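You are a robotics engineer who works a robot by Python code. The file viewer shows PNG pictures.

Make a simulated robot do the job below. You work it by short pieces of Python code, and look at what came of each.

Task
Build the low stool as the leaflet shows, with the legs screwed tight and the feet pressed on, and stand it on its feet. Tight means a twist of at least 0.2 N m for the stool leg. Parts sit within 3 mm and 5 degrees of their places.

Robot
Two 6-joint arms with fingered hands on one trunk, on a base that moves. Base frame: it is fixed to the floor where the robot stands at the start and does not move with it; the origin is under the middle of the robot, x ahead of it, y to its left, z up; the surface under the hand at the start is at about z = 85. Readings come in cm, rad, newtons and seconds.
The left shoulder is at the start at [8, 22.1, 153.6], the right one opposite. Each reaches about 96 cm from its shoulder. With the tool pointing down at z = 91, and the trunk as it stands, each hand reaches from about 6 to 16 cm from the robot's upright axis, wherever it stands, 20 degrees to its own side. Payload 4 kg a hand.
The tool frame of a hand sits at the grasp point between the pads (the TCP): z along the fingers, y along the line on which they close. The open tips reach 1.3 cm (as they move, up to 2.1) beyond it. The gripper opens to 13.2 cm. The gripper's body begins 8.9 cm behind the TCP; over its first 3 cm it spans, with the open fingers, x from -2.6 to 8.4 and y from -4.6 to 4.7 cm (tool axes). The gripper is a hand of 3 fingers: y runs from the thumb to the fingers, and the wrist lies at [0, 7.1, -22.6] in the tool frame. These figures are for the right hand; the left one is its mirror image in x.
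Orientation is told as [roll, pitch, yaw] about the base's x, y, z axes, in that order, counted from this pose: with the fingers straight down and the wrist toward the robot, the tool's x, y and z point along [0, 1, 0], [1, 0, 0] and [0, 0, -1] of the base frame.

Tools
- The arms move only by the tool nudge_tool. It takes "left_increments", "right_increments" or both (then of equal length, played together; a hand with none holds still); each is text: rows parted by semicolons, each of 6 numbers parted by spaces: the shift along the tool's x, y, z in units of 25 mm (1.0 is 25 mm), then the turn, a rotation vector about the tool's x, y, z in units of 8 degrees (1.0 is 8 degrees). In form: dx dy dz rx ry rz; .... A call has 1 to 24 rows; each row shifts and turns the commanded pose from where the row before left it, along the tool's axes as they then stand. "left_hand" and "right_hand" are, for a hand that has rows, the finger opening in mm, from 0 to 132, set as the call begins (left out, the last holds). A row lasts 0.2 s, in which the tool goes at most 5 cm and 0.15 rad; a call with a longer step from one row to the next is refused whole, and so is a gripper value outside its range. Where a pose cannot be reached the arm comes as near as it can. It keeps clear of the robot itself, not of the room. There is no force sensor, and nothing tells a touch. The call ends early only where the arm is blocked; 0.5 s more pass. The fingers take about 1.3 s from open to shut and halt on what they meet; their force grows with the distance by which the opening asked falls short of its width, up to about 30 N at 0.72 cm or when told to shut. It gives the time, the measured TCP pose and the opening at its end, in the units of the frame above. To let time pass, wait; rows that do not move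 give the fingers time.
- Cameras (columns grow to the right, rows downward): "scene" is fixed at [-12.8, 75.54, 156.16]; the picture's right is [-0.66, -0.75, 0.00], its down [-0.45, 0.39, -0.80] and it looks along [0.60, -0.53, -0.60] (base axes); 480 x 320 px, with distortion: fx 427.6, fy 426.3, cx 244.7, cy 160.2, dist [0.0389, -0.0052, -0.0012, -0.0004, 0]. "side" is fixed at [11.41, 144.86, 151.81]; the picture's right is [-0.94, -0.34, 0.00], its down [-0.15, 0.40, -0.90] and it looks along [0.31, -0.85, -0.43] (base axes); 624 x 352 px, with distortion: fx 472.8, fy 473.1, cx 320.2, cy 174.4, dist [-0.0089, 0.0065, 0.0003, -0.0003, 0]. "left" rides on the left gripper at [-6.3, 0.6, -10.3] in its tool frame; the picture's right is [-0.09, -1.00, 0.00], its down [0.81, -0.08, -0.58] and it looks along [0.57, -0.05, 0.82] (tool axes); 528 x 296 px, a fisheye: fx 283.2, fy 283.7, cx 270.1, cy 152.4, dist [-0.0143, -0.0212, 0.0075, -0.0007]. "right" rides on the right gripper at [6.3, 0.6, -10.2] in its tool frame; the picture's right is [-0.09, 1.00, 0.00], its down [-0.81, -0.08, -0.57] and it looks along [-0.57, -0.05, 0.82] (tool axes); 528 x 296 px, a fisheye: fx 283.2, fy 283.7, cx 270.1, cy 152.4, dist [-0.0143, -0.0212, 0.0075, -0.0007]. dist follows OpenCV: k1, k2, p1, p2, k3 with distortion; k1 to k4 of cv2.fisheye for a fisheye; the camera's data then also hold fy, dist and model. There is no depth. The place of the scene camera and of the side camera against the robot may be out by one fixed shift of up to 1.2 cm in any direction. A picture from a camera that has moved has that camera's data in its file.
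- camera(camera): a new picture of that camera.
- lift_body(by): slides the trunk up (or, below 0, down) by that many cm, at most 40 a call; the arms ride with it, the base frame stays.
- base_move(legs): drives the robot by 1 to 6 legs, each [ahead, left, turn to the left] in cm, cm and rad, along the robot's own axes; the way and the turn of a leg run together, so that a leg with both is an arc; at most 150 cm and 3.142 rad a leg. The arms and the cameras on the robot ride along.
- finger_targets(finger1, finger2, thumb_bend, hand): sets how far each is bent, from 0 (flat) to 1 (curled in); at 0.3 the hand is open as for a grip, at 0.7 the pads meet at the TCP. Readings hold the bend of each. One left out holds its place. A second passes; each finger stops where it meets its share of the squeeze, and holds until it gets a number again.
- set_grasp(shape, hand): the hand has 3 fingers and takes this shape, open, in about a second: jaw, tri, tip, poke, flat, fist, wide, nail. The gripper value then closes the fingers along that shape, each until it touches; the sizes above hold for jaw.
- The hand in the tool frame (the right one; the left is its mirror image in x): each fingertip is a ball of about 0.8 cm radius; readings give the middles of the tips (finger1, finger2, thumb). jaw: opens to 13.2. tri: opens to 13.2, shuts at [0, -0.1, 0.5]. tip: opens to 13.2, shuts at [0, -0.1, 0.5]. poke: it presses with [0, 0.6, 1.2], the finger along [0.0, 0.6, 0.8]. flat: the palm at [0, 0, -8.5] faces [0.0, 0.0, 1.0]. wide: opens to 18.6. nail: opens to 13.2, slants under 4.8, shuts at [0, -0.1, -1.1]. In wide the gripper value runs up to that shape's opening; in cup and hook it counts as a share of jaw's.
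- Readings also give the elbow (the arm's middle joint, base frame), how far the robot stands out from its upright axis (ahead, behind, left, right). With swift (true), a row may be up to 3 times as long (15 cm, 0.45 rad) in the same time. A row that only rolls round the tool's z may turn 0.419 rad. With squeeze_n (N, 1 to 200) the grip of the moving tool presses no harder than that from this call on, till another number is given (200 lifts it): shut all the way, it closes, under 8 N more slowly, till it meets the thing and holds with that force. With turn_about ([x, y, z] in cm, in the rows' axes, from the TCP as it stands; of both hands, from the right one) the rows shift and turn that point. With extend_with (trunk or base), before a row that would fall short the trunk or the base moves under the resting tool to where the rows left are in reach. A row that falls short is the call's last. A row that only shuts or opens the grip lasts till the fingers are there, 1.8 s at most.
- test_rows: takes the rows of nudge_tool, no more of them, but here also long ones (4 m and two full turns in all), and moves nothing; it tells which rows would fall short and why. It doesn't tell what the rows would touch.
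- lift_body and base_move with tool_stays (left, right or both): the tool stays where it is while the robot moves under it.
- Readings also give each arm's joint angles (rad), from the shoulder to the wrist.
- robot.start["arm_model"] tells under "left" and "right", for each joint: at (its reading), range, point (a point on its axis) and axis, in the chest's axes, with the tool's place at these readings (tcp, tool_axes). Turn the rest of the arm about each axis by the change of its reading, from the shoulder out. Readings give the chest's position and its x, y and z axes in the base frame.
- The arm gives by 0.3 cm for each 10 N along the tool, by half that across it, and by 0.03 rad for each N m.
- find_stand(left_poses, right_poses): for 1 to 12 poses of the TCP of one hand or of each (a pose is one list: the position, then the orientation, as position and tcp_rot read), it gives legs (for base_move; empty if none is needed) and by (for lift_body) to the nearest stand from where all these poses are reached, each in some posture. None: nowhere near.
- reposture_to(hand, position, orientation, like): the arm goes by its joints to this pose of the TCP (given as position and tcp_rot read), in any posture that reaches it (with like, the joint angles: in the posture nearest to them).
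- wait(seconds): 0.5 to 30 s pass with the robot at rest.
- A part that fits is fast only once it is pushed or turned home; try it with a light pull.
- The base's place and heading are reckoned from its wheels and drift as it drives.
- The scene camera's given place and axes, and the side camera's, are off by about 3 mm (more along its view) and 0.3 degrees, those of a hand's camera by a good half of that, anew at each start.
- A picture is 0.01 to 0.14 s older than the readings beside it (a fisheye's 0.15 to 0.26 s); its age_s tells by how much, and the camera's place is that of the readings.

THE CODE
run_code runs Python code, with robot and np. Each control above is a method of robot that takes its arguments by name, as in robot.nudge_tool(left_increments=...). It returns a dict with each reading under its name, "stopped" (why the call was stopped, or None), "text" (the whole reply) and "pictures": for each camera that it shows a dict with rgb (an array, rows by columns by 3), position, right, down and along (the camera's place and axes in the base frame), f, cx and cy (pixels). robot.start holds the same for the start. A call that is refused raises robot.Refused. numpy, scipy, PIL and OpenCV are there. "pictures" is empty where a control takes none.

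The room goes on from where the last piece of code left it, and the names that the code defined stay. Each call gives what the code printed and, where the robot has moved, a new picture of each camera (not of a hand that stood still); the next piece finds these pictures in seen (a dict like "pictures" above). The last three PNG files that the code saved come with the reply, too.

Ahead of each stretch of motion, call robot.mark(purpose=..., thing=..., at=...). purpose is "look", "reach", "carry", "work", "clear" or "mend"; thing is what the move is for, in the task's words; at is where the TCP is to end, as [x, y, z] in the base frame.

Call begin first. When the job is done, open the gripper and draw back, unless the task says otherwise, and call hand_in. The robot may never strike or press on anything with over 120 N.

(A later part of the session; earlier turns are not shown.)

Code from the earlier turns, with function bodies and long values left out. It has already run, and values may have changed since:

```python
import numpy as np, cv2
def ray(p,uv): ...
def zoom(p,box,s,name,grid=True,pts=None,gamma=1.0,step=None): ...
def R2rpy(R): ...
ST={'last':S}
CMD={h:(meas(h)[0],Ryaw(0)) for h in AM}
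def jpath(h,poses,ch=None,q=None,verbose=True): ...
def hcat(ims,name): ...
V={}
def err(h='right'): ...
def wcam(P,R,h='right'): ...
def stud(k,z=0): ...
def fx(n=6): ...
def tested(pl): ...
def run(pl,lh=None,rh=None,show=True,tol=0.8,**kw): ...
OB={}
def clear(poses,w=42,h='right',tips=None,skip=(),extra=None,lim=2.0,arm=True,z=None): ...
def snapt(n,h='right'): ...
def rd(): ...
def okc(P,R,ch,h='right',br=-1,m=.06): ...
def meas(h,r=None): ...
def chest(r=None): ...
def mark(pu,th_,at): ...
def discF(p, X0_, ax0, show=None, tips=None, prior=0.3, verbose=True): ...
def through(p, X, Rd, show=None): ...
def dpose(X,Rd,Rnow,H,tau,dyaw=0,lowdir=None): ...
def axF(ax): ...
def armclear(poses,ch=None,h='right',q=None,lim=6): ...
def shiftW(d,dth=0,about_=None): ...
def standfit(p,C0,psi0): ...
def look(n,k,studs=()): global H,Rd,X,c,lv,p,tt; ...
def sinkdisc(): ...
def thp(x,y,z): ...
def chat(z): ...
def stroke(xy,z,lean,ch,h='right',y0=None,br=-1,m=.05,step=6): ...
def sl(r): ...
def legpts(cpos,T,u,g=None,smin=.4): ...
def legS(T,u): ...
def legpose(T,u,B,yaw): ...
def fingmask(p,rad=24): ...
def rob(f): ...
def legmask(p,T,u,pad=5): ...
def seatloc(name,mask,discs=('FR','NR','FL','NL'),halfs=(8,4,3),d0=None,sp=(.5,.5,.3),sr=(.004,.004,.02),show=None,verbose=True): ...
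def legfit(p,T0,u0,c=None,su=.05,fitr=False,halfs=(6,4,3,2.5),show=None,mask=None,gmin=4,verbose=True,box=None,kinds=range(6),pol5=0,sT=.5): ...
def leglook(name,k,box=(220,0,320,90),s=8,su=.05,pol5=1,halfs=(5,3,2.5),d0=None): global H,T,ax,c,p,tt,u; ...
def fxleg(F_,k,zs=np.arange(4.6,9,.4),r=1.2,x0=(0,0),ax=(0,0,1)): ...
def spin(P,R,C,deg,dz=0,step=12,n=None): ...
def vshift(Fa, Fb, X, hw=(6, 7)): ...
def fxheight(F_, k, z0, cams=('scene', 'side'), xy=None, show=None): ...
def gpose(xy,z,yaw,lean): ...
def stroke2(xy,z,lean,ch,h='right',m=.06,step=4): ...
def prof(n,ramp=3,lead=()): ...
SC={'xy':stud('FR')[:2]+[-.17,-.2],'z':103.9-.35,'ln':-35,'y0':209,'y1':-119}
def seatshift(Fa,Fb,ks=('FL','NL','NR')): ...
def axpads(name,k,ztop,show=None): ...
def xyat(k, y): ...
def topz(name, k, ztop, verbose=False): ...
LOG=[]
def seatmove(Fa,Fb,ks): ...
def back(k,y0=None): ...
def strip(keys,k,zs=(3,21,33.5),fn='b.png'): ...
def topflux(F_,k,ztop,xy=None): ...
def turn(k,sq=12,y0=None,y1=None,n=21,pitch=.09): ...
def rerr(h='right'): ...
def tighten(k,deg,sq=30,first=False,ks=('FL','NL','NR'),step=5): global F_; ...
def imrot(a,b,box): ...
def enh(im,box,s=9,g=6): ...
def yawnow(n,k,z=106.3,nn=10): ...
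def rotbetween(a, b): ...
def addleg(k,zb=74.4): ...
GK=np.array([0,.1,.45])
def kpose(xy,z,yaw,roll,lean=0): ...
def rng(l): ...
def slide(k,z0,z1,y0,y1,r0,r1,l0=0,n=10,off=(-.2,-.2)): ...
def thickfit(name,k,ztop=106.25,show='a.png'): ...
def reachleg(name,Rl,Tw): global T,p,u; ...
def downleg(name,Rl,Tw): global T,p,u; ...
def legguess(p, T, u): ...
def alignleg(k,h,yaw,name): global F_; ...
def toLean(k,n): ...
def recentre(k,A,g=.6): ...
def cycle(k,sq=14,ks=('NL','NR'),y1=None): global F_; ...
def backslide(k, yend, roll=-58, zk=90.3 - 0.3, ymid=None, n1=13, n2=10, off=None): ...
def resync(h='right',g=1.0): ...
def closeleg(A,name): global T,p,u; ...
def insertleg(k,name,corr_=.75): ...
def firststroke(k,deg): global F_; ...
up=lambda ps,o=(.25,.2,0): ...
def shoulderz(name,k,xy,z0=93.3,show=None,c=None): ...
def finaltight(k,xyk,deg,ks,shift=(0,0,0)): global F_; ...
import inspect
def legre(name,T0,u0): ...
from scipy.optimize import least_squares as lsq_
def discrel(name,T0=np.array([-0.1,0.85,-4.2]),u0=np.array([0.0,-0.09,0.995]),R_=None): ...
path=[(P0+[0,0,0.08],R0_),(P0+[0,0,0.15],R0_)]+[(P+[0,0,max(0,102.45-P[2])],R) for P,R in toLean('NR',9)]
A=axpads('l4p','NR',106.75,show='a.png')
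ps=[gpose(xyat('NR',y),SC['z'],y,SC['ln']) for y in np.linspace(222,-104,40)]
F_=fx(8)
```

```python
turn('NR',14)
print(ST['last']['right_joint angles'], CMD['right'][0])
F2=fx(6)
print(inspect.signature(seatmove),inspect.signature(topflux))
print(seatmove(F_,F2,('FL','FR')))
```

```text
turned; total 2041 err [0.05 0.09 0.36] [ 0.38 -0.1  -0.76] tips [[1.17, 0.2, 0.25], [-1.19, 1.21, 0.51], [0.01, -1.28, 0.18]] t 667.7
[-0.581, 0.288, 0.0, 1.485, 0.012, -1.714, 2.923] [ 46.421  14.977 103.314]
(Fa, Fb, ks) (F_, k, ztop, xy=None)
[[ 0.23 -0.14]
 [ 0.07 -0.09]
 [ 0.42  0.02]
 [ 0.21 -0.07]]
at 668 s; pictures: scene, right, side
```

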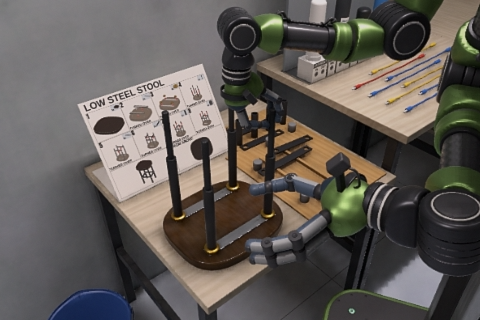

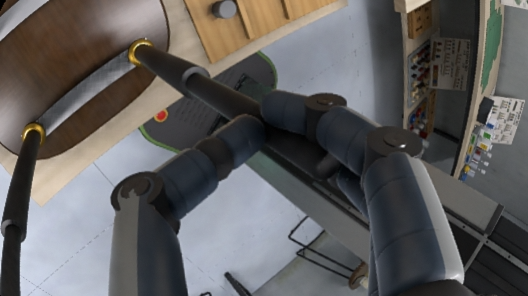

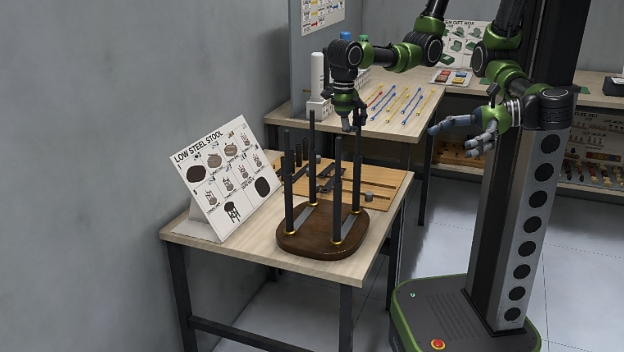

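```python
OB.pop('LNR',None);OB.pop('TNR',None);addleg('NR')
bp=backslide('NR',150,roll=-54,zk=90.5,ymid=125,n1=16,n2=12)
print(len(bp))
for P,R in bp[::2]+bp[-1:]: print(np.round(P,2),np.round(np.degrees(R2rpy(R)),1))
Q=jpath('right',bp)
print(np.round(np.array(Q)[::2],2))
clear(bp,46,'right',lim=2.5)
_=armclear(bp)
print(tested({'right':bp[:16]}))
```

```text
27
[ 46.42  14.98 103.31] [   0.   -37.  -103.6]
[ 46.33  14.99 103.31] [  0.  -37.  -94.5]
[ 46.04  14.93 103.31] [  0.  -37.  -63.2]
[ 45.79  14.68 103.31] [  0.  -37.  -25.5]
[ 45.75  14.33 103.31] [  0.  -37.   12.1]
[ 45.93  14.02 103.31] [ -0.  -37.   49.7]
[ 46.26  13.89 103.31] [  0.  -37.   87.4]
[ 46.55  13.96 103.31] [  0.  -37.  118.7]
[ 46.56  14.01 102.98] [ -6.2 -31.6 127.5]
[ 46.46  14.04 101.38] [-18.6 -21.7 132.5]
[46.36 14.06 99.01] [-31.  -13.1 137.5]
[46.26 14.07 96.05] [-43.5  -6.1 142.5]
[46.2  14.07 92.61] [-54.   -1.2 147.5]
[46.19 14.08 90.76] [-54.   0. 150.]
[46.19 14.08 90.76] [-54.   0. 150.]
right n 27 min margin 0.10 maxstep 0.42 bad [] qend [-0.834 -0.285  0.     1.461 -1.253 -0.996 -0.25 ]
Traceback (most recent call last):
  File "code291", line 6, in <module>
    print(np.round(np.array(Q)[::2],2))
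                   ~~~~~~~~^^^
ValueError: setting an array element with a sequence. The requested array has an inhomogeneous shape after 1 dimensions. The detected shape was (4,) + inhomogeneous part.
at 668 s; pictures: none, as the robot has not moved
```

```python
print([type(x) for x in Q])
qq=[x for x in Q if np.ndim(x)==2]
if qq: print(np.round(np.array(qq[0])[::2],2))
clear(bp,46,'right',lim=2.5)
_=armclear(bp)
xy=stud('NR')[:2]+SC['off']
ps=[kpose(xy,90.5,y,-54) for y in np.linspace(150,115,8)]
clear(ps,30,'right',lim=2.5,skip=('LNR','TNR'))
_=armclear(ps)
print([okc(P,R,chest(),'right') is not None for P,R in ps])
```

```text
[<class 'list'>, <class 'numpy.float64'>, <class 'numpy.float64'>, <class 'list'>]
[[-0.58  0.3   0.    1.46  0.01 -1.71  2.9 ]
 [-0.61  0.29  0.    1.47  0.02 -1.71  2.77]
 [-0.69  0.22  0.    1.57  0.04 -1.75  2.31]
 [-0.74  0.08  0.    1.74  0.05 -1.82  1.71]
 [-0.71 -0.06  0.    1.9   0.05 -1.87  1.02]
 [-0.58 -0.14  0.    1.98  0.01 -1.89  0.23]
 [-0.41 -0.11  0.    1.96 -0.03 -1.89 -0.61]
 [-0.33 -0.02  0.    1.86 -0.05 -1.86 -1.24]
 [-0.4  -0.03  0.    1.88 -0.17 -1.8  -1.29]
 [-0.55 -0.13  0.    1.92 -0.4  -1.65 -1.14]
 [-0.69 -0.22  0.    1.87 -0.64 -1.44 -0.93]
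 [-0.8  -0.28  0.    1.74 -0.9  -1.24 -0.64]
 [-0.85 -0.3   0.    1.54 -1.19 -1.06 -0.29]
 [-0.83 -0.29  0.    1.46 -1.25 -1.   -0.25]]
clear: [('TNR', (0.34, 8, (1.2, 4.1, -0.9))), ('LNR', (1.08, 26, (0.0, -3.2, 0.4)))]
 arm: []
clear: []
 arm: []
[True, True, True, True, True, True, True, True]
at 668 s; pictures: none, as the robot has not moved
```

```python
mark('reach','leg',bp[-1][0])
run({'right':bp[:16]},rh=46,swift=True,tol=1.5,show=False)
run({'right':bp[16:]},rh=46,swift=True,tol=1.5)
xyk=thickfit('l4q','NR'); print(xyk)
```

```text
right [46.184 14.198 90.87 ] [-54.03   -0.115 149.291] err [-0.009  0.121  0.105] [ 0.084  0.084 -0.709] w 4.71 chestz 157.78 t 673.8
axis nearest the grip point [ 0.42  0.03 -0.12] offset world [-0.3  -0.65 -0.  ] in cmd frame - stud [-0.67 -0.98] n 52
[45.996 13.794]
at 674 s; pictures: scene, right, side, a.png
```

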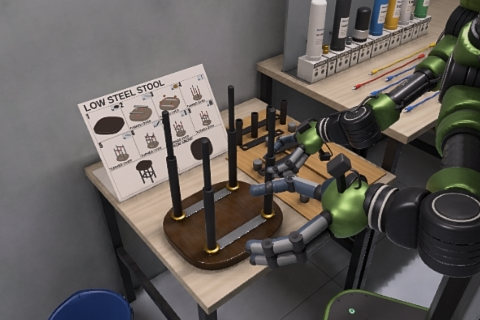

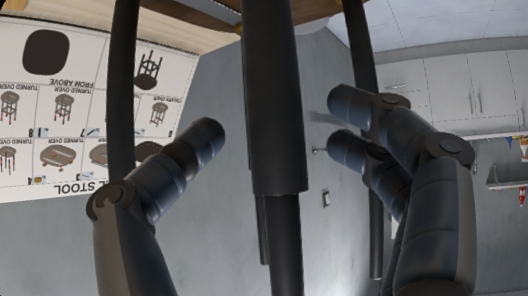

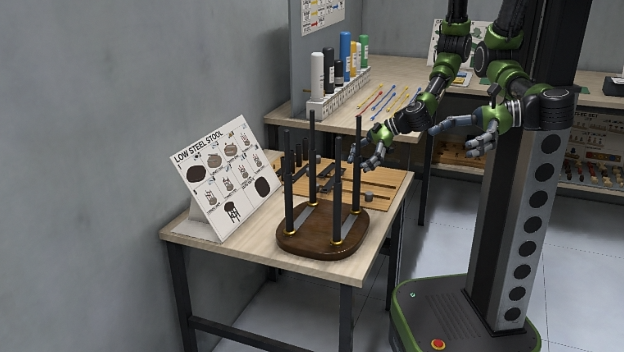

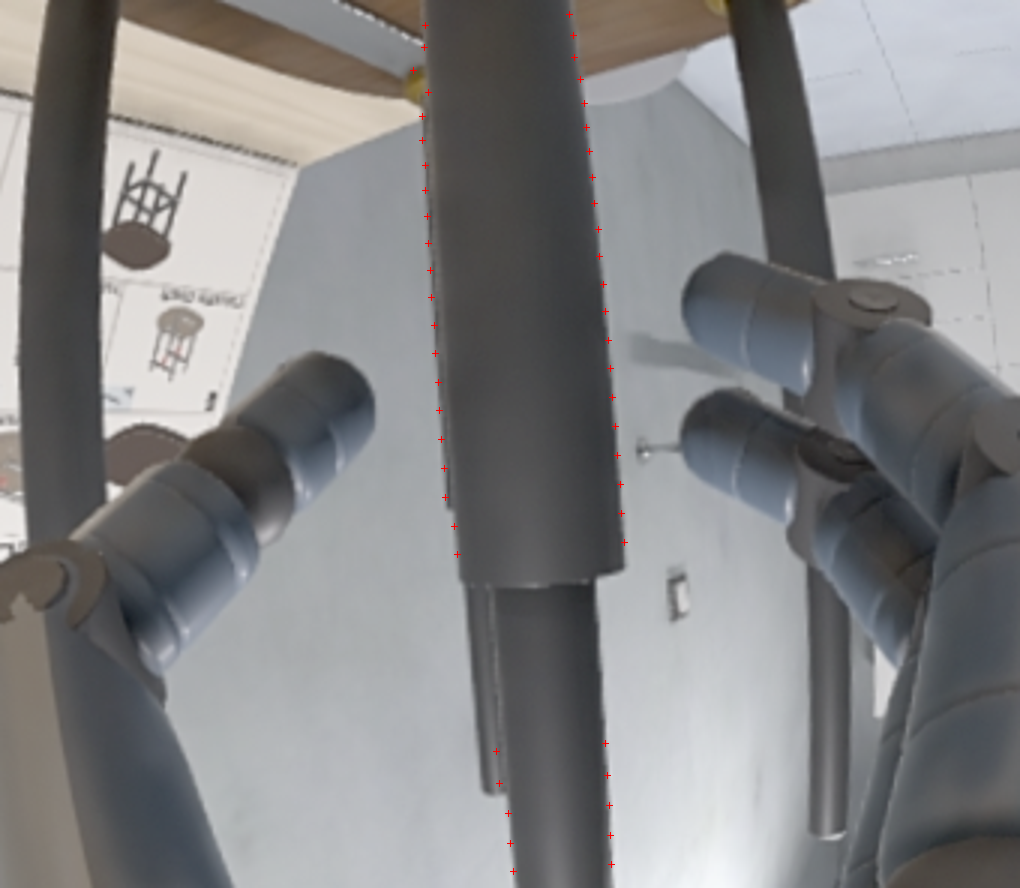

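```python
p=V['l4q']
zoom(p,(230,0,330,296),5,'a.png',gamma=.5)
im=p['f32'].mean(2)
for r in (60,100,140,175,182,188,275,285):
    print(r,np.round(im[r,238:276]).astype(int))
```

```text
60 [108 111 110  95  52  62  58  47  40  38  35  35  34  33  33  33  33  33  32  32  32  32  31  32  32  31  32  31  31  31  30  30  30  29  29  29  28
  28]
100 [114 113 112 114 115  99  68  49  51  49  40  37  35  34  33  32  33  31  32  31  31  31  31  31  31  31  30  30  31  30  30  31  30  30  30  31  30
  30]
140 [125 125 124 122 122 123 124 124 105  66  45  51  40  34  32  32  32  33  33  33  33  33  34  35  36  36  36  37  37  37  37  36  37  37  37  37  36
  36]
175 [129 130 130 130 131 133 133 132 132 131 131 133 133  92  56  42  40  38  37  36  36  37  37  38  38  39  39  40  40  41  41  42  42  44  44  44  46
  46]
182 [130 130 129 131 133 134 134 135 133 131 131 134 135 113  80  50  42  39  38  37  36  37  37  38  38  38  39  40  40  41  42  43  44  45  46  47  47
  48]
188 [132 132 132 131 132 133 134 133 133 133 134 134 135 129 104  57  44  41  39  38  38  38  38  38  39  39  40  40  42  43  43  44  46  48  48  49  50
  50]
275 [151 152 152 154 154 156 158 160 161 161 161 161 161 159 158 158 159 161 161 161 161 162 162 163 163 164 164 164 166 169 169 151  76  48  45  44  45
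  45]
285 [158 159 159 158 157 156 158 161 161 161 162 163 164 164 166 167 167 168 168 168 168 168 170 169 168 167 169 170 170 171 172 168 136  79  51  47  46
  46]
at 674 s; pictures: a.png
```

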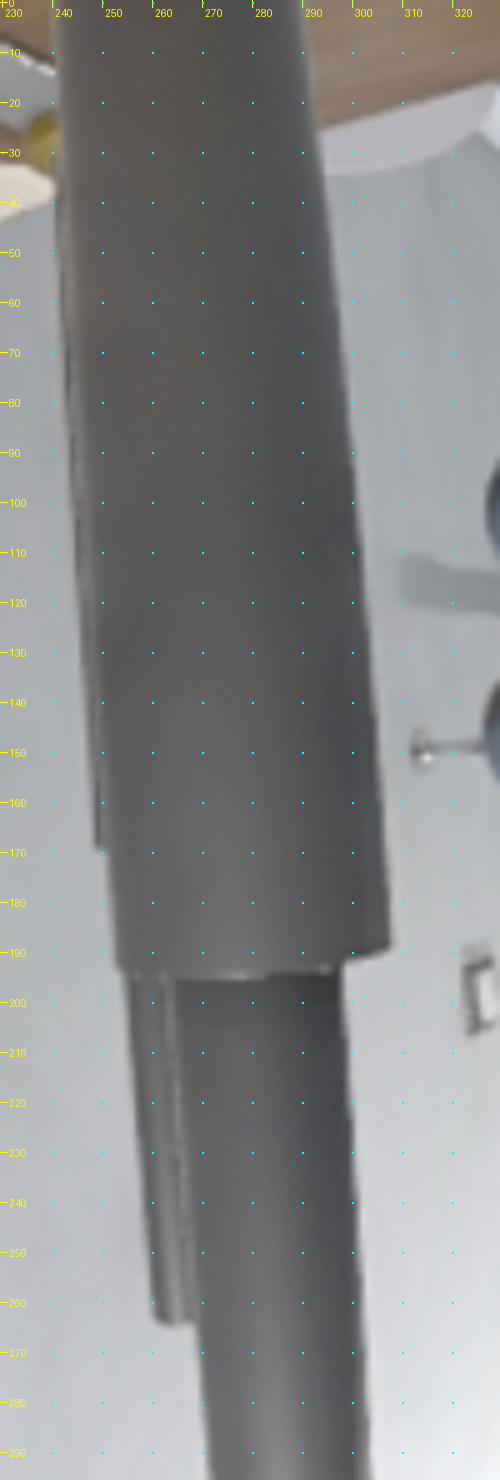

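```python
def rowedge(im,r,c0,c1):
    y=im[r,c0:c1]; g=np.abs(np.diff(y)); i=np.argmax(g); lo,hi=max(i-2,0),min(i+3,len(g)); w=g[lo:hi]
    return c0+.5+np.sum(w*np.arange(lo,hi))/w.sum()
E=[]
for r in range(172,188,2): E.append((rowedge(im,r,245,260),r,1.2))
for r in range(270,294,3): E.append((rowedge(im,r,262,278),r,.785))
for r in range(45,186,10): E.append((rowedge(im,r,288,314),r,1.2))
for r in range(205,294,10): E.append((rowedge(im,r,292,310),r,.785))
E=np.array(E)
cw=wcam(*meas('right'),'right')
D=np.array([ray(cw,e[:2]) for e in E]); 
def f(x):
    a=np.array([x[2],x[3],1.]);a/=np.linalg.norm(a);n=np.cross(D,a);n/=np.linalg.norm(n,axis=1)[:,None]
    return np.r_[(np.abs(n@(np.array([x[0],x[1],90.5])-cw['position']))-E[:,2])/.01,x[2]/.006,x[3]/.006]
r=lsq_(f,[46.3,14.4,0,0]); print(r.x,np.round(r.fun,1))
e_=err('right'); xyk2=r.x[:2]-e_[:2]; print('cmd frame',xyk2,'vs',xyk,'prior',stud('NR')[:2]+SC['off'])
P,R=meas('right'); print('in tool',R.T@(np.r_[r.x[:2],90.5]-P),'GK',GK)
```

```text
[46.133 14.384  0.012  0.017] [ 0.6  0.8  1.1  0.5  0.6  0.7  0.4  0.4 -1.2 -1.5 -1.3 -0.5 -0.7 -1.3 -1.6 -0.8 -0.2 -0.5 -0.1 -0.  -0.6  1.2  0.5  0.2  1.2  0.5  1.7  0.9  0.9
  1.7  1.2 -1.2 -2.3 -0.5 -1.9 -1.9 -0.3 -1.6 -1.9 -0.8  2.   2.8]
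cmd frame [46.141 14.263] vs [45.996 13.794] prior [46.288 14.443]
in tool [0.221 0.138 0.325] GK [0.   0.1  0.45]
at 674 s; pictures: none, as the robot has not moved
```

```python
xyk=np.array([46.19,14.32])
r=finaltight('NR',xyk,28,('FL','FR')); print(r)
```

```text
right [45.983 14.228 90.84 ] [-53.915   0.115 121.502] err [-0.095  0.123  0.075] [-0.142  0.012 -0.498] w 2.19 chestz 157.78 t 677.9
lag [-0.22 -0.07  0.21] [[1.14, 1.81, 0.37], [-1.12, 1.68, 0.55], [0.04, -1.7, 0.21]]
[[-0.0, -0.0], [-0.0, 0.0], [-0.0, -0.0], [0.0, -0.0]]
right [45.944 14.168 91.01 ] [-54.202   0.344 121.445] err [-0.135  0.063  0.245] [-0.186 -0.352 -0.554] w 4.9 chestz 157.78 t 679.1
tips [[1.17, 3.16, 0.52], [-1.18, 3.21, 0.47], [0.02, -3.3, 0.37]] bend [0.55, 0.55, 0.55]
spring-back [-0.05 -0.36 -0.05] [-0.04 -0.06  0.17] [-0.002 -0.002  0.     0.005 -0.003 -0.005  0.   ]
moved [-0.03  0.    0.02] turned [ 0.02 -0.82 -0.39] n 178
None
at 679 s; pictures: scene, right, side
```

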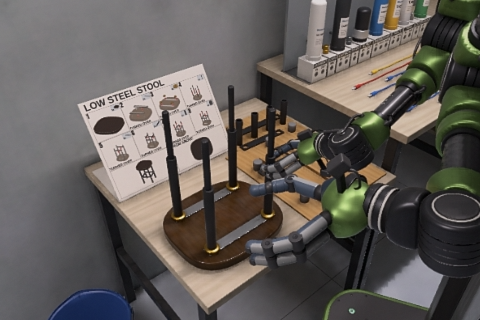

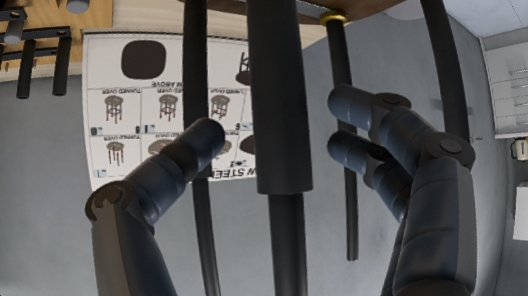

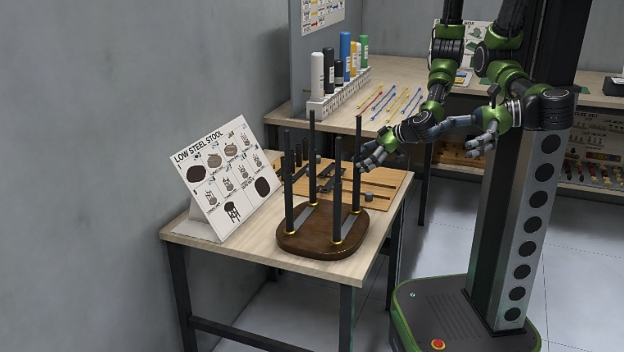

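```python
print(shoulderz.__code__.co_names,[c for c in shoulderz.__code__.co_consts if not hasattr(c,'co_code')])
snapt('l4r')
xy2=thickfit('l4r','NR')
for k in ['NR','FL','NL','FR']:
    try:
        xy_=(xy2+err('right')[:2]) if k=='NR' else stud(k)[:2]+[-0.4,-0.35]
        print(k,shoulderz('l4r',k,xy_,show='b.png' if k=='NR' else None))
    except Exception as e: print(k,e)
```

```text
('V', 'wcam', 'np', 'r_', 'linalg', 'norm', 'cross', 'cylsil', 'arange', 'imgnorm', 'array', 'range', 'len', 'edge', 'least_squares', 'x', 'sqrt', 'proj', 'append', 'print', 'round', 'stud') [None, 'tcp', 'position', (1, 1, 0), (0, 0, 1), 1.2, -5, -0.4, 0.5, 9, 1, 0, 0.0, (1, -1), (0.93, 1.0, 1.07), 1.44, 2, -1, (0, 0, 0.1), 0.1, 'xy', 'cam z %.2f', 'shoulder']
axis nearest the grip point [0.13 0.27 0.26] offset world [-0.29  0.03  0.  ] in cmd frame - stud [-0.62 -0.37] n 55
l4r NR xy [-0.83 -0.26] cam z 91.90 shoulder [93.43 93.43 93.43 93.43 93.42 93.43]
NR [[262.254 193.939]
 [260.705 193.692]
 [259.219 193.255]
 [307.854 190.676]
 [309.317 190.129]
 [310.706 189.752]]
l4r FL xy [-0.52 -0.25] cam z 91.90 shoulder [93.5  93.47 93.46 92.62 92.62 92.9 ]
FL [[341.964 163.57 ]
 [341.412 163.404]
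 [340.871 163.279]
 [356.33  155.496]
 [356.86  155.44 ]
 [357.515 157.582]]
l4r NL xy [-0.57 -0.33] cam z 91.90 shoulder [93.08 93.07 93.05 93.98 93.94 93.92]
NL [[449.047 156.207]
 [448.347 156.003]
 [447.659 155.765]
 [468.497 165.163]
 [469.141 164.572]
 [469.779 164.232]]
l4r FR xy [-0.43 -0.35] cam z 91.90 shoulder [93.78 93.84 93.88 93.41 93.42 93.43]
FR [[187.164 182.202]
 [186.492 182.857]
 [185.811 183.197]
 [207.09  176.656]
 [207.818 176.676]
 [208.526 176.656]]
at 679 s; pictures: a.png
```

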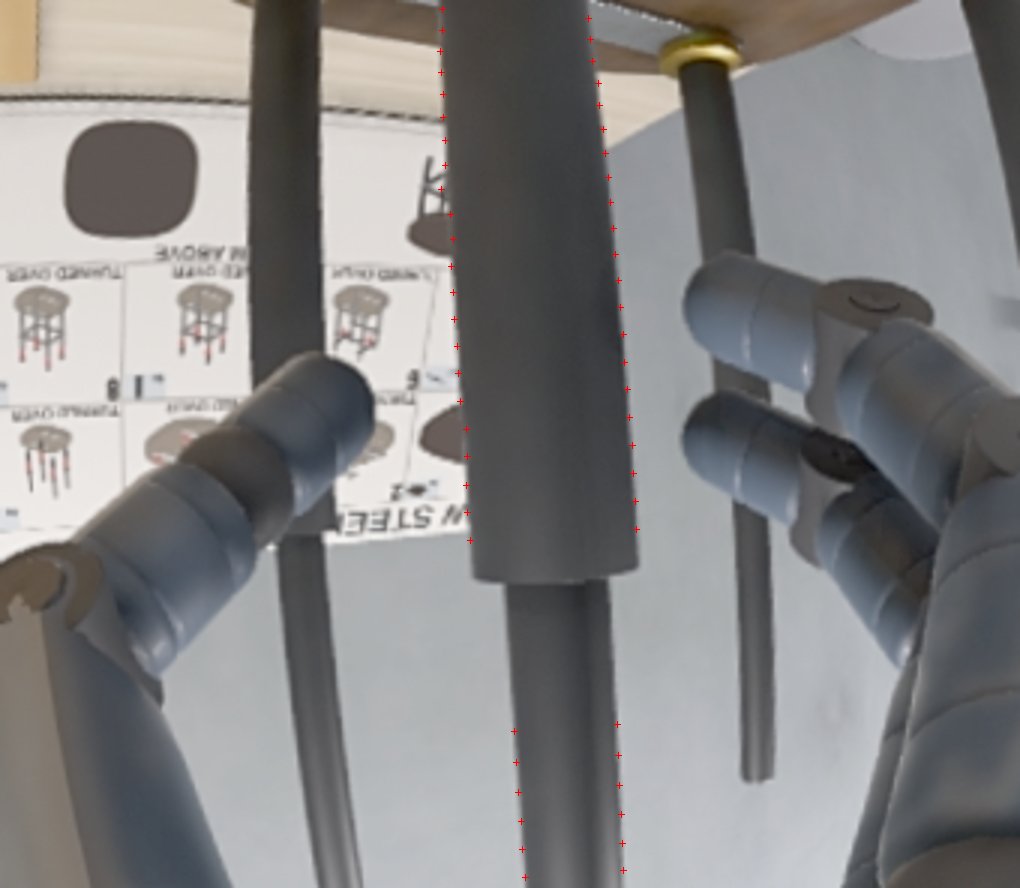

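```python
xyk=stud('NR')[:2]+[-0.57,-0.43]
ys=np.arange(175,80,-5)
ps=[kpose(xyk,90.5,y,-54) for y in ys]
for y,(P,R) in zip(ys,ps):
    q=okc(P,R,chest(),'right'); print(y,None if q is None else np.round(q,2))
clear(ps,46,'right',lim=2.5,skip=('LNR','TNR'));_=armclear(ps)
print(CMD['right'][0],np.degrees(R2rpy(CMD['right'][1])),kpose(xyk,90.5,122,-54)[0])
print(meas('left')[0])
```

```text
175 [-0.45 -0.34  0.    1.5  -1.3  -0.26 -0.59]
170 [-0.53 -0.34  0.    1.5  -1.34 -0.41 -0.47]
165 [-0.62 -0.34  0.    1.5  -1.34 -0.57 -0.4 ]
160 [-0.7  -0.33  0.    1.49 -1.32 -0.72 -0.34]
155 [-0.77 -0.31  0.    1.48 -1.29 -0.86 -0.29]
150 [-0.83 -0.29  0.    1.46 -1.25 -0.99 -0.25]
145 [-0.89 -0.26  0.    1.44 -1.22 -1.12 -0.2 ]
140 [-0.93 -0.23  0.    1.41 -1.19 -1.24 -0.16]
135 [-0.97 -0.19  0.    1.38 -1.15 -1.34 -0.12]
130 [-1.   -0.15  0.    1.34 -1.12 -1.44 -0.08]
125 [-1.02 -0.11  0.    1.3  -1.08 -1.53 -0.03]
120 [-1.03 -0.06  0.    1.25 -1.04 -1.61  0.01]
115 [-1.04 -0.01  0.    1.2  -1.   -1.69  0.06]
110 [-1.04  0.03  0.    1.15 -0.96 -1.75  0.11]
105 [-1.04  0.09  0.    1.09 -0.92 -1.81  0.17]
100 [-1.03  0.14  0.    1.02 -0.87 -1.86  0.23]
95 [-1.02  0.2   0.    0.94 -0.82 -1.9   0.29]
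90 [-1.01  0.25  0.    0.86 -0.76 -1.93  0.36]
85 None
clear: []
 arm: []
[46.078 14.105 90.765] [-54.   0. 122.] [45.841 14.069 90.765]
[ 16.82   46.082 114.4  ]
at 679 s; pictures: none, as the robot has not moved
```

```python
P0,R0_=CMD['right']; d0_=P0-kpose(xyk,90.5,122,-54)[0]
ss=prof(7,2) if True else None
print(ss)
ps=[]
for s in ss:
    P,R=kpose(xyk,90.5,122+46*s,-54); ps.append((P+d0_*(1-s)*.999,R))
mark('reach','leg',ps[-1][0])
run({'right':ps},rh=46,swift=True,tol=1.5)
xy3=thickfit('l4s','NR'); print(xy3,xyk)
```

```text
[0.067 0.2   0.4   0.6   0.8   0.933 1.   ]
right [46.104 14.048 90.93 ] [-53.973   0.057 167.454] err [-0.015  0.079  0.165] [-0.039 -0.05  -0.546] w 4.6 chestz 157.88 t 681.4
axis nearest the grip point [0.01 0.04 0.43] offset world [ 0.05 -0.04  0.  ] in cmd frame - stud [-0.52 -0.47] n 56
[46.152 14.311] [46.097 14.346]
at 681 s; pictures: scene, right, side, a.png
```

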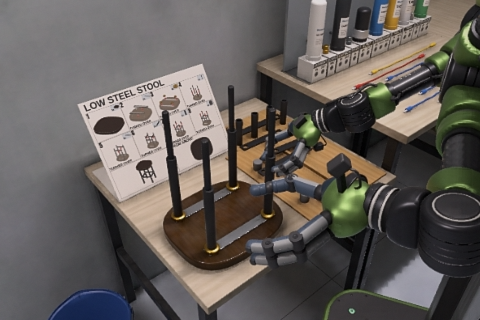

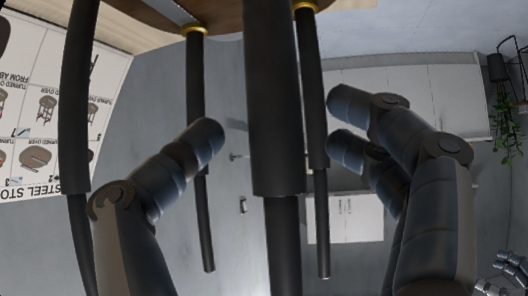

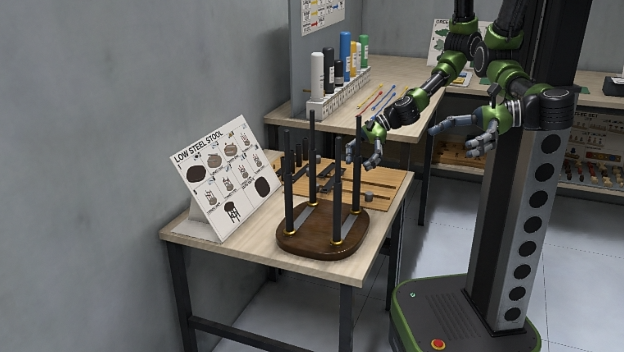

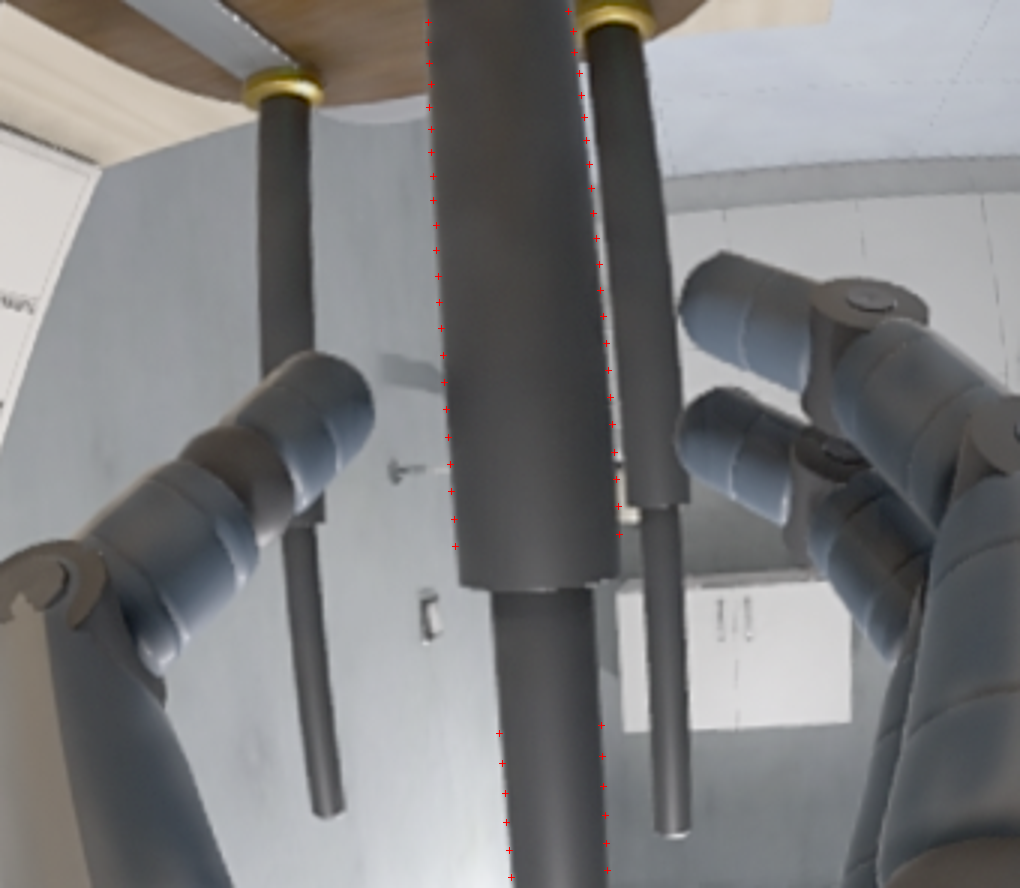

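```python
r=finaltight('NR',np.array([46.13,14.32]),68,('FL','FR'))
```

```text
right [45.823 14.508 90.84 ] [-53.973   0.115  99.73 ] err [0.022 0.309 0.075] [-0.118  0.007 -0.27 ] w 1.96 chestz 157.82 t 687.8
lag [-0.08  0.06  0.28] [[1.2, 1.56, 0.41], [-1.2, 1.48, 0.49], [0.0, -1.82, 0.32]]
[[0.0, -0.0], [-0.0, -0.0], [0.0, 0.0], [0.0, -0.0]]
right [45.823 14.358 90.94 ] [-54.03    0.057  99.329] err [0.022 0.159 0.175] [-0.051 -0.039 -0.671] w 4.85 chestz 157.76 t 689.1
tips [[1.2, 3.34, 0.49], [-1.2, 3.25, 0.61], [0.04, -3.44, 0.34]] bend [0.55, 0.55, 0.55]
spring-back [ 0.07 -0.05 -0.4 ] [ 0.   -0.15  0.1 ] [ 0.002  0.004  0.    -0.004  0.001 -0.001  0.006]
moved [0.06 0.04 0.04] turned [-0.   -0.05 -0.69] n 150
at 689 s; pictures: scene, right, side
```

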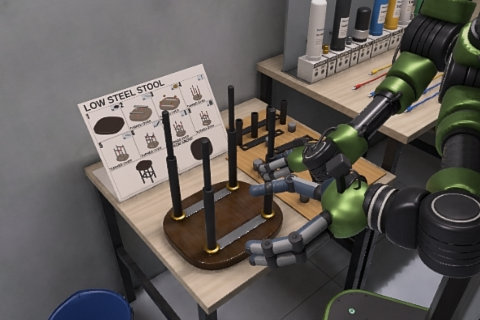

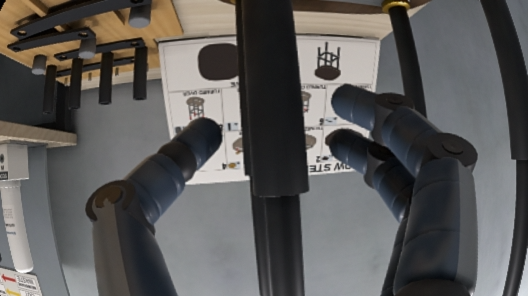

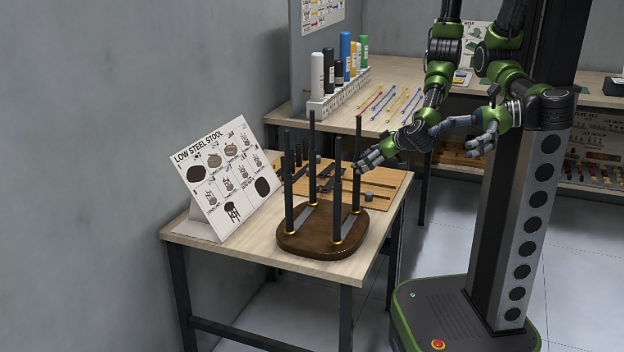

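```python
xy4=thickfit('l4t','NR',show=None) if True else None
print(xy4)
hcat([zoom(V['ta'],(150,0,450,296),3,None,gamma=.6,grid=False),zoom(V['tb'],(150,0,450,296),3,None,gamma=.6,grid=False)],'b.png')
shoulderz('l4t','NR',xy4+err('right')[:2])
```

```text
axis nearest the grip point [ 0.98 -0.01 -0.91] offset world [-1.63 -0.38 -0.  ] in cmd frame - stud [-2.16 -0.81] n 45
[44.511 13.963]
l4t NR xy [-2.17 -0.57] cam z 91.87 shoulder [93.05 93.07 93.41 93.24 93.23 93.23]
at 689 s; pictures: b.png
```

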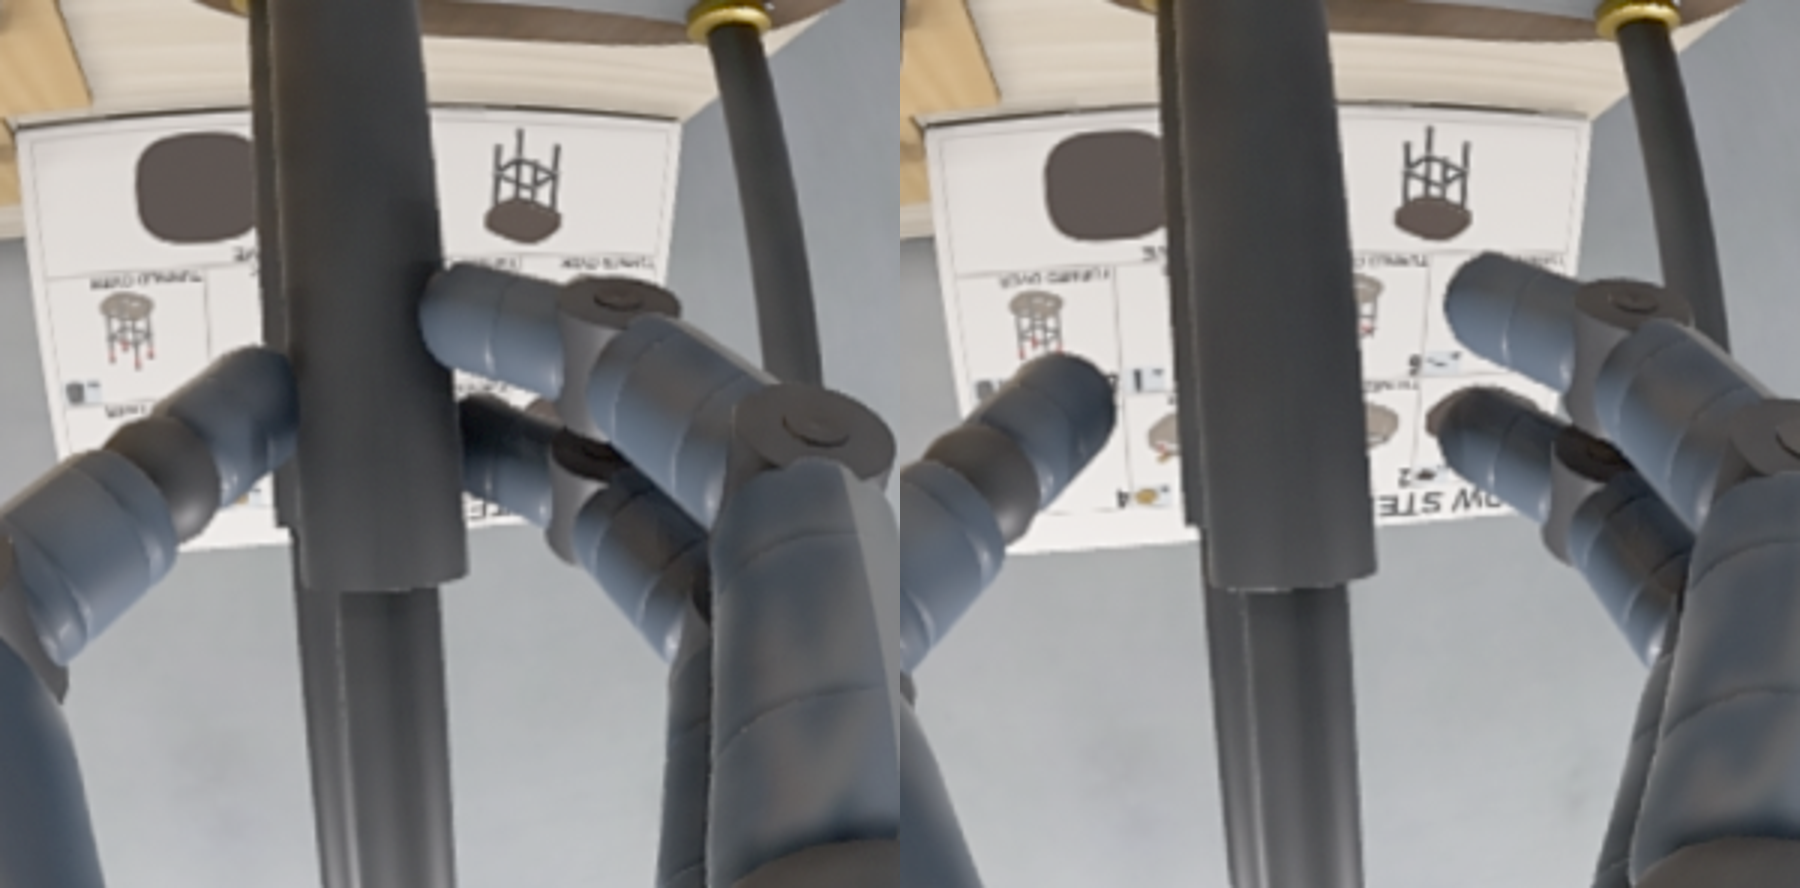

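```python
xyk=np.array([46.11,14.34])
P0,R0_=CMD['right']; d0_=P0-kpose(xyk,90.5,100,-54)[0]
ps=[]
for s in prof(7,2):
    P,R=kpose(xyk,90.5,100+48*s,-54); ps.append((P+d0_*(1-s),R))
mark('reach','leg',ps[-1][0])
run({'right':ps},rh=46,swift=True,tol=1.5)
r=finaltight('NR',xyk,34,('FL','FR'))
```

```text
right [45.914 14.158 91.01 ] [-53.915  -0.115 147.343] err [-0.088  0.18   0.245] [-0.01   0.142 -0.657] w 4.65 chestz 157.85 t 691.0
right [45.743 14.447 91.04 ] [-54.087   0.229 114.398] err [-0.075  0.347  0.275] [-0.173 -0.173  0.398] w 2.05 chestz 157.66 t 695.2
lag [-0.16 -0.31  1.06] [[1.22, 1.53, 0.31], [-1.23, 1.62, 0.43], [0.08, -1.73, 0.36]]
[[-0.0, -0.0], [0.0, -0.0], [0.0, 0.0], [0.01, -0.0]]
right [45.733 14.467 90.96 ] [-54.259   0.115 113.195] err [-0.085  0.367  0.195] [-0.001 -0.283 -0.805] w 5.03 chestz 157.66 t 696.4
tips [[1.27, 3.31, 0.57], [-1.14, 3.24, 0.52], [-0.02, -3.35, 0.51]] bend [0.55, 0.55, 0.55]
spring-back [ 0.17 -0.11 -1.21] [-0.01  0.02 -0.08] [ 0.002  0.011  0.    -0.009  0.009 -0.014  0.007]
moved [-0.17  0.01  0.07] turned [ 0.32 -0.01 -1.41] n 166
at 696 s; pictures: scene, right, side
```

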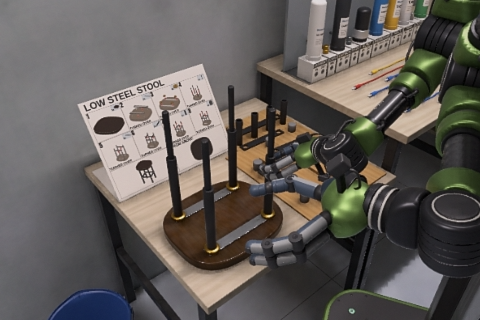

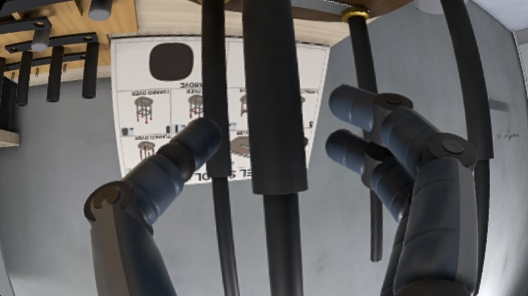

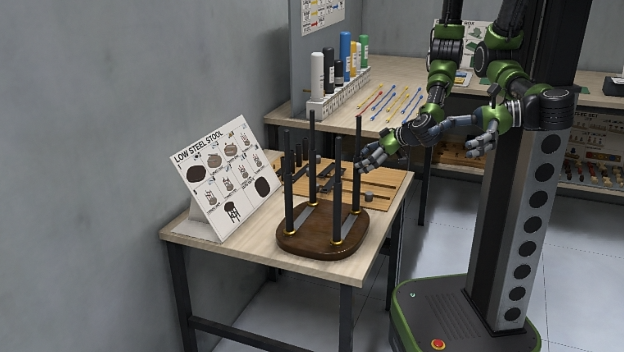

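```python
print(ST.keys())
ks=list(V.keys()); i0=ks.index('l1j')
for k in ks[i0:]:
    p=V[k]
    if 'tcp' in p and p.get('cam','right')=='right':
        P,R=p['tcp']; print(k,np.round(P,2),np.round(np.degrees(R2rpy(R)),2),np.round(np.array(p['tips'])[:,1],2))
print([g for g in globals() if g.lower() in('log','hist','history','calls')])
```

```text
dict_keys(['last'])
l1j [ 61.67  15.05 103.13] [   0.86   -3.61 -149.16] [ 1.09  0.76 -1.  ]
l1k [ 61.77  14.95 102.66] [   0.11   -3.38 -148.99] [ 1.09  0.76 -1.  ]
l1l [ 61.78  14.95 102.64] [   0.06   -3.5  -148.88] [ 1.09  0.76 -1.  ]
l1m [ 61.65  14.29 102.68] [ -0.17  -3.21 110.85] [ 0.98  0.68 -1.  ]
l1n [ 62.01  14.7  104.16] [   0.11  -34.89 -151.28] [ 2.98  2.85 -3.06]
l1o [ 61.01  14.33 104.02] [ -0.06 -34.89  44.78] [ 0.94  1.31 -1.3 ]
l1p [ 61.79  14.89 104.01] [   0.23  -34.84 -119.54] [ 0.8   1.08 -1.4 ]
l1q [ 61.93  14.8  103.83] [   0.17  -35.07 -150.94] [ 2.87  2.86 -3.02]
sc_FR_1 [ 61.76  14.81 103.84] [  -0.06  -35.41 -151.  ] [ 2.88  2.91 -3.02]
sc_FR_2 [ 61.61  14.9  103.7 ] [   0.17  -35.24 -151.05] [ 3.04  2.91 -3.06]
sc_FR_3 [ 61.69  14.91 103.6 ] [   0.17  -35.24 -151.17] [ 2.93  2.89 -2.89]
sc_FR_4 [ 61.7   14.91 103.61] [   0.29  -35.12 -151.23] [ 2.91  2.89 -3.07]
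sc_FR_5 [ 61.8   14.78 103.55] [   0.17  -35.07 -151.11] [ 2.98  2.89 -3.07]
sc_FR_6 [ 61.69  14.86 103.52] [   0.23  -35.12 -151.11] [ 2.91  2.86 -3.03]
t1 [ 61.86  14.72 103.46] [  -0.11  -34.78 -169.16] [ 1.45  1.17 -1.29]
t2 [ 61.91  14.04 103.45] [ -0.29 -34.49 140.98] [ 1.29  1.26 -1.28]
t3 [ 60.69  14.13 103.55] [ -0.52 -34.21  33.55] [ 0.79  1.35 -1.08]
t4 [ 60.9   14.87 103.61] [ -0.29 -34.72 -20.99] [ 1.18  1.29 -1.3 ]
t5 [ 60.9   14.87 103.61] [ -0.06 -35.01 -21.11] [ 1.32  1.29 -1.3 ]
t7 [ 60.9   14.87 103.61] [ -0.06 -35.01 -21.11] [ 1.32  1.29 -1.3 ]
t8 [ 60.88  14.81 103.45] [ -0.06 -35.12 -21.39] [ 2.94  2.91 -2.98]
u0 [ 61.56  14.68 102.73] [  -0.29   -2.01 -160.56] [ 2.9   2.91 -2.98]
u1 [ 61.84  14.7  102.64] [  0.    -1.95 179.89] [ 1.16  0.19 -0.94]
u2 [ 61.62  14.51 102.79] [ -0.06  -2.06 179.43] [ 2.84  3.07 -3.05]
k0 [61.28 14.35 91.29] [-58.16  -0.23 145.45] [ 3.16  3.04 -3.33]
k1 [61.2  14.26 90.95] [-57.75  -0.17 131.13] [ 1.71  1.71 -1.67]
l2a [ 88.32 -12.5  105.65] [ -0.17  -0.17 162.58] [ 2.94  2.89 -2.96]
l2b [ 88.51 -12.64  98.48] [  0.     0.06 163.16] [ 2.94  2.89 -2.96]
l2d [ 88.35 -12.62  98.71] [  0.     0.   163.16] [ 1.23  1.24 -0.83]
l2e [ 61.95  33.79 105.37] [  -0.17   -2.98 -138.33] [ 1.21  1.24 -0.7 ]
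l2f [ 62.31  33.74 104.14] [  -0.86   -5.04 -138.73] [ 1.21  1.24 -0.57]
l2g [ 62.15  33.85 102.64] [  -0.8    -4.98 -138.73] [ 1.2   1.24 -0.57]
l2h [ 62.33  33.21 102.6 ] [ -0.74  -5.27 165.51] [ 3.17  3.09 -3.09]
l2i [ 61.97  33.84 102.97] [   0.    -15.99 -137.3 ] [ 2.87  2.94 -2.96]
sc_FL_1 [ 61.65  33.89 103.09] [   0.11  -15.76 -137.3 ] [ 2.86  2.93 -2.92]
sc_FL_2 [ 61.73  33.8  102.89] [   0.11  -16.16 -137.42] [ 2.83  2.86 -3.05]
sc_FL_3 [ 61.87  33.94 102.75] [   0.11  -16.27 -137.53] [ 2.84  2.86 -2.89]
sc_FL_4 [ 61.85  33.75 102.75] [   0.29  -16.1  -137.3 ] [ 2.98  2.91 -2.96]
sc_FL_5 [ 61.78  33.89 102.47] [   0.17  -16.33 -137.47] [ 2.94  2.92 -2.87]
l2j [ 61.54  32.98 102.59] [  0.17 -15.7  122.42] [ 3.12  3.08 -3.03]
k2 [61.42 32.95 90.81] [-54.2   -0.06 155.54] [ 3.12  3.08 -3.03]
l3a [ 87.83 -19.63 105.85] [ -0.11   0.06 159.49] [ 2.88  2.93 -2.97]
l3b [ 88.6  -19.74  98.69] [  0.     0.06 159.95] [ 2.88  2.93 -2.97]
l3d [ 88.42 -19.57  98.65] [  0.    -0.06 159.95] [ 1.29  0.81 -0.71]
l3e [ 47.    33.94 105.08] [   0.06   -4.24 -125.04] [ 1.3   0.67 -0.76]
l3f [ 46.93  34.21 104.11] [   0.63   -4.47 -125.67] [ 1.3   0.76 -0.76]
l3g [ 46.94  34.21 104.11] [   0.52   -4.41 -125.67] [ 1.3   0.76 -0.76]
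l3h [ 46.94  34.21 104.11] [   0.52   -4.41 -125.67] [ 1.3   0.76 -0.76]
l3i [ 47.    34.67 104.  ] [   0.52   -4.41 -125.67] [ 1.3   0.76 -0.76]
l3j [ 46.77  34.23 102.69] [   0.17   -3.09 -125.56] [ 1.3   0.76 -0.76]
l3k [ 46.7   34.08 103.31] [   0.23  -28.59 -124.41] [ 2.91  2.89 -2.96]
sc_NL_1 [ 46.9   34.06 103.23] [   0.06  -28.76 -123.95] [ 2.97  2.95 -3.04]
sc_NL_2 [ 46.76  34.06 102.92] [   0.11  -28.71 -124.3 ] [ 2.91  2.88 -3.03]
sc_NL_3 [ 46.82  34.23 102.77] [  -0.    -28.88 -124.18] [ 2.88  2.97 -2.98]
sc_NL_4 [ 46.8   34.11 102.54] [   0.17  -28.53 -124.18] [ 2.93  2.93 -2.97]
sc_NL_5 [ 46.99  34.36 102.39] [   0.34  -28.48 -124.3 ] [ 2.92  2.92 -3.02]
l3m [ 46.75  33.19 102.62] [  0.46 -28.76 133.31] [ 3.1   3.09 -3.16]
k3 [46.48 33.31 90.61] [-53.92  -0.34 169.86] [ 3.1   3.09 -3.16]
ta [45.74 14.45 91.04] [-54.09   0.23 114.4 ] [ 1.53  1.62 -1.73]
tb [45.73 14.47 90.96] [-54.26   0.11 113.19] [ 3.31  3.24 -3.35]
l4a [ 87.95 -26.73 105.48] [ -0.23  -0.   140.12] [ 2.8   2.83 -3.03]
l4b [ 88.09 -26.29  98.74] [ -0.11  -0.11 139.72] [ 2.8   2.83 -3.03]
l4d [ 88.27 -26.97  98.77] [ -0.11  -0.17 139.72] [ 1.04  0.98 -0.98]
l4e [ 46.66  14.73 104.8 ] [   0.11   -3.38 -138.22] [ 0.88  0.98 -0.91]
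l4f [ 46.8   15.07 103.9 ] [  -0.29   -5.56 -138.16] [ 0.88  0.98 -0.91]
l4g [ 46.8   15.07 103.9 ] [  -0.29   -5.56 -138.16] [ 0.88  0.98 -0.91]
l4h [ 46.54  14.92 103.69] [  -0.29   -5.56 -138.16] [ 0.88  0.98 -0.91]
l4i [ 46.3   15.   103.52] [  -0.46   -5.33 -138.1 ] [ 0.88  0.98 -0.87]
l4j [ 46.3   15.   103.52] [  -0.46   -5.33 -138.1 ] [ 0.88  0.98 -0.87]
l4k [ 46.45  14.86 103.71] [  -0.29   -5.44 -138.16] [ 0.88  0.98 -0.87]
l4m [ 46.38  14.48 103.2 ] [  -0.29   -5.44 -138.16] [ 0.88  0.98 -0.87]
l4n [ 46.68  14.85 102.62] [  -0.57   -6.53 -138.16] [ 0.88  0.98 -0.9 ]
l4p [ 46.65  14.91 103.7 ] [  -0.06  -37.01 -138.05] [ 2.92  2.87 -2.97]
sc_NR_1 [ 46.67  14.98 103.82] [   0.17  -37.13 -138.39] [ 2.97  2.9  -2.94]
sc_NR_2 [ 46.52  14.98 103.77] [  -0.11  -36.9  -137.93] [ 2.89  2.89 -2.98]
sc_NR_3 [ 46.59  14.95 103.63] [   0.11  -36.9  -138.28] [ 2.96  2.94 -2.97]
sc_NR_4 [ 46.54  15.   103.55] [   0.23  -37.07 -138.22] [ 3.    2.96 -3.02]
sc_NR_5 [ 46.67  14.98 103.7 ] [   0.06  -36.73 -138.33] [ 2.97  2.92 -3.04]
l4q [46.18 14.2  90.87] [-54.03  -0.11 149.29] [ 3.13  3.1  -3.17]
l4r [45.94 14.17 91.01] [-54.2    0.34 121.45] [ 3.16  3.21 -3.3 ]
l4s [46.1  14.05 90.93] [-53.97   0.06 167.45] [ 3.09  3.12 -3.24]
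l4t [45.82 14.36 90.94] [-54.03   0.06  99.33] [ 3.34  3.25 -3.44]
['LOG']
at 696 s; pictures: none, as the robot has not moved
```

```python
print(type(LOG),len(LOG)); 
x=LOG[-1] if isinstance(LOG,list) else list(LOG.items())[-1]
print(str(x)[:1500])
```

```text
<class 'list'> 0
Traceback (most recent call last):
  File "code304", line 2, in <module>
    x=LOG[-1] if isinstance(LOG,list) else list(LOG.items())[-1]
      ~~~^^^^
IndexError: list index out of range
at 696 s; pictures: none, as the robot has not moved
```

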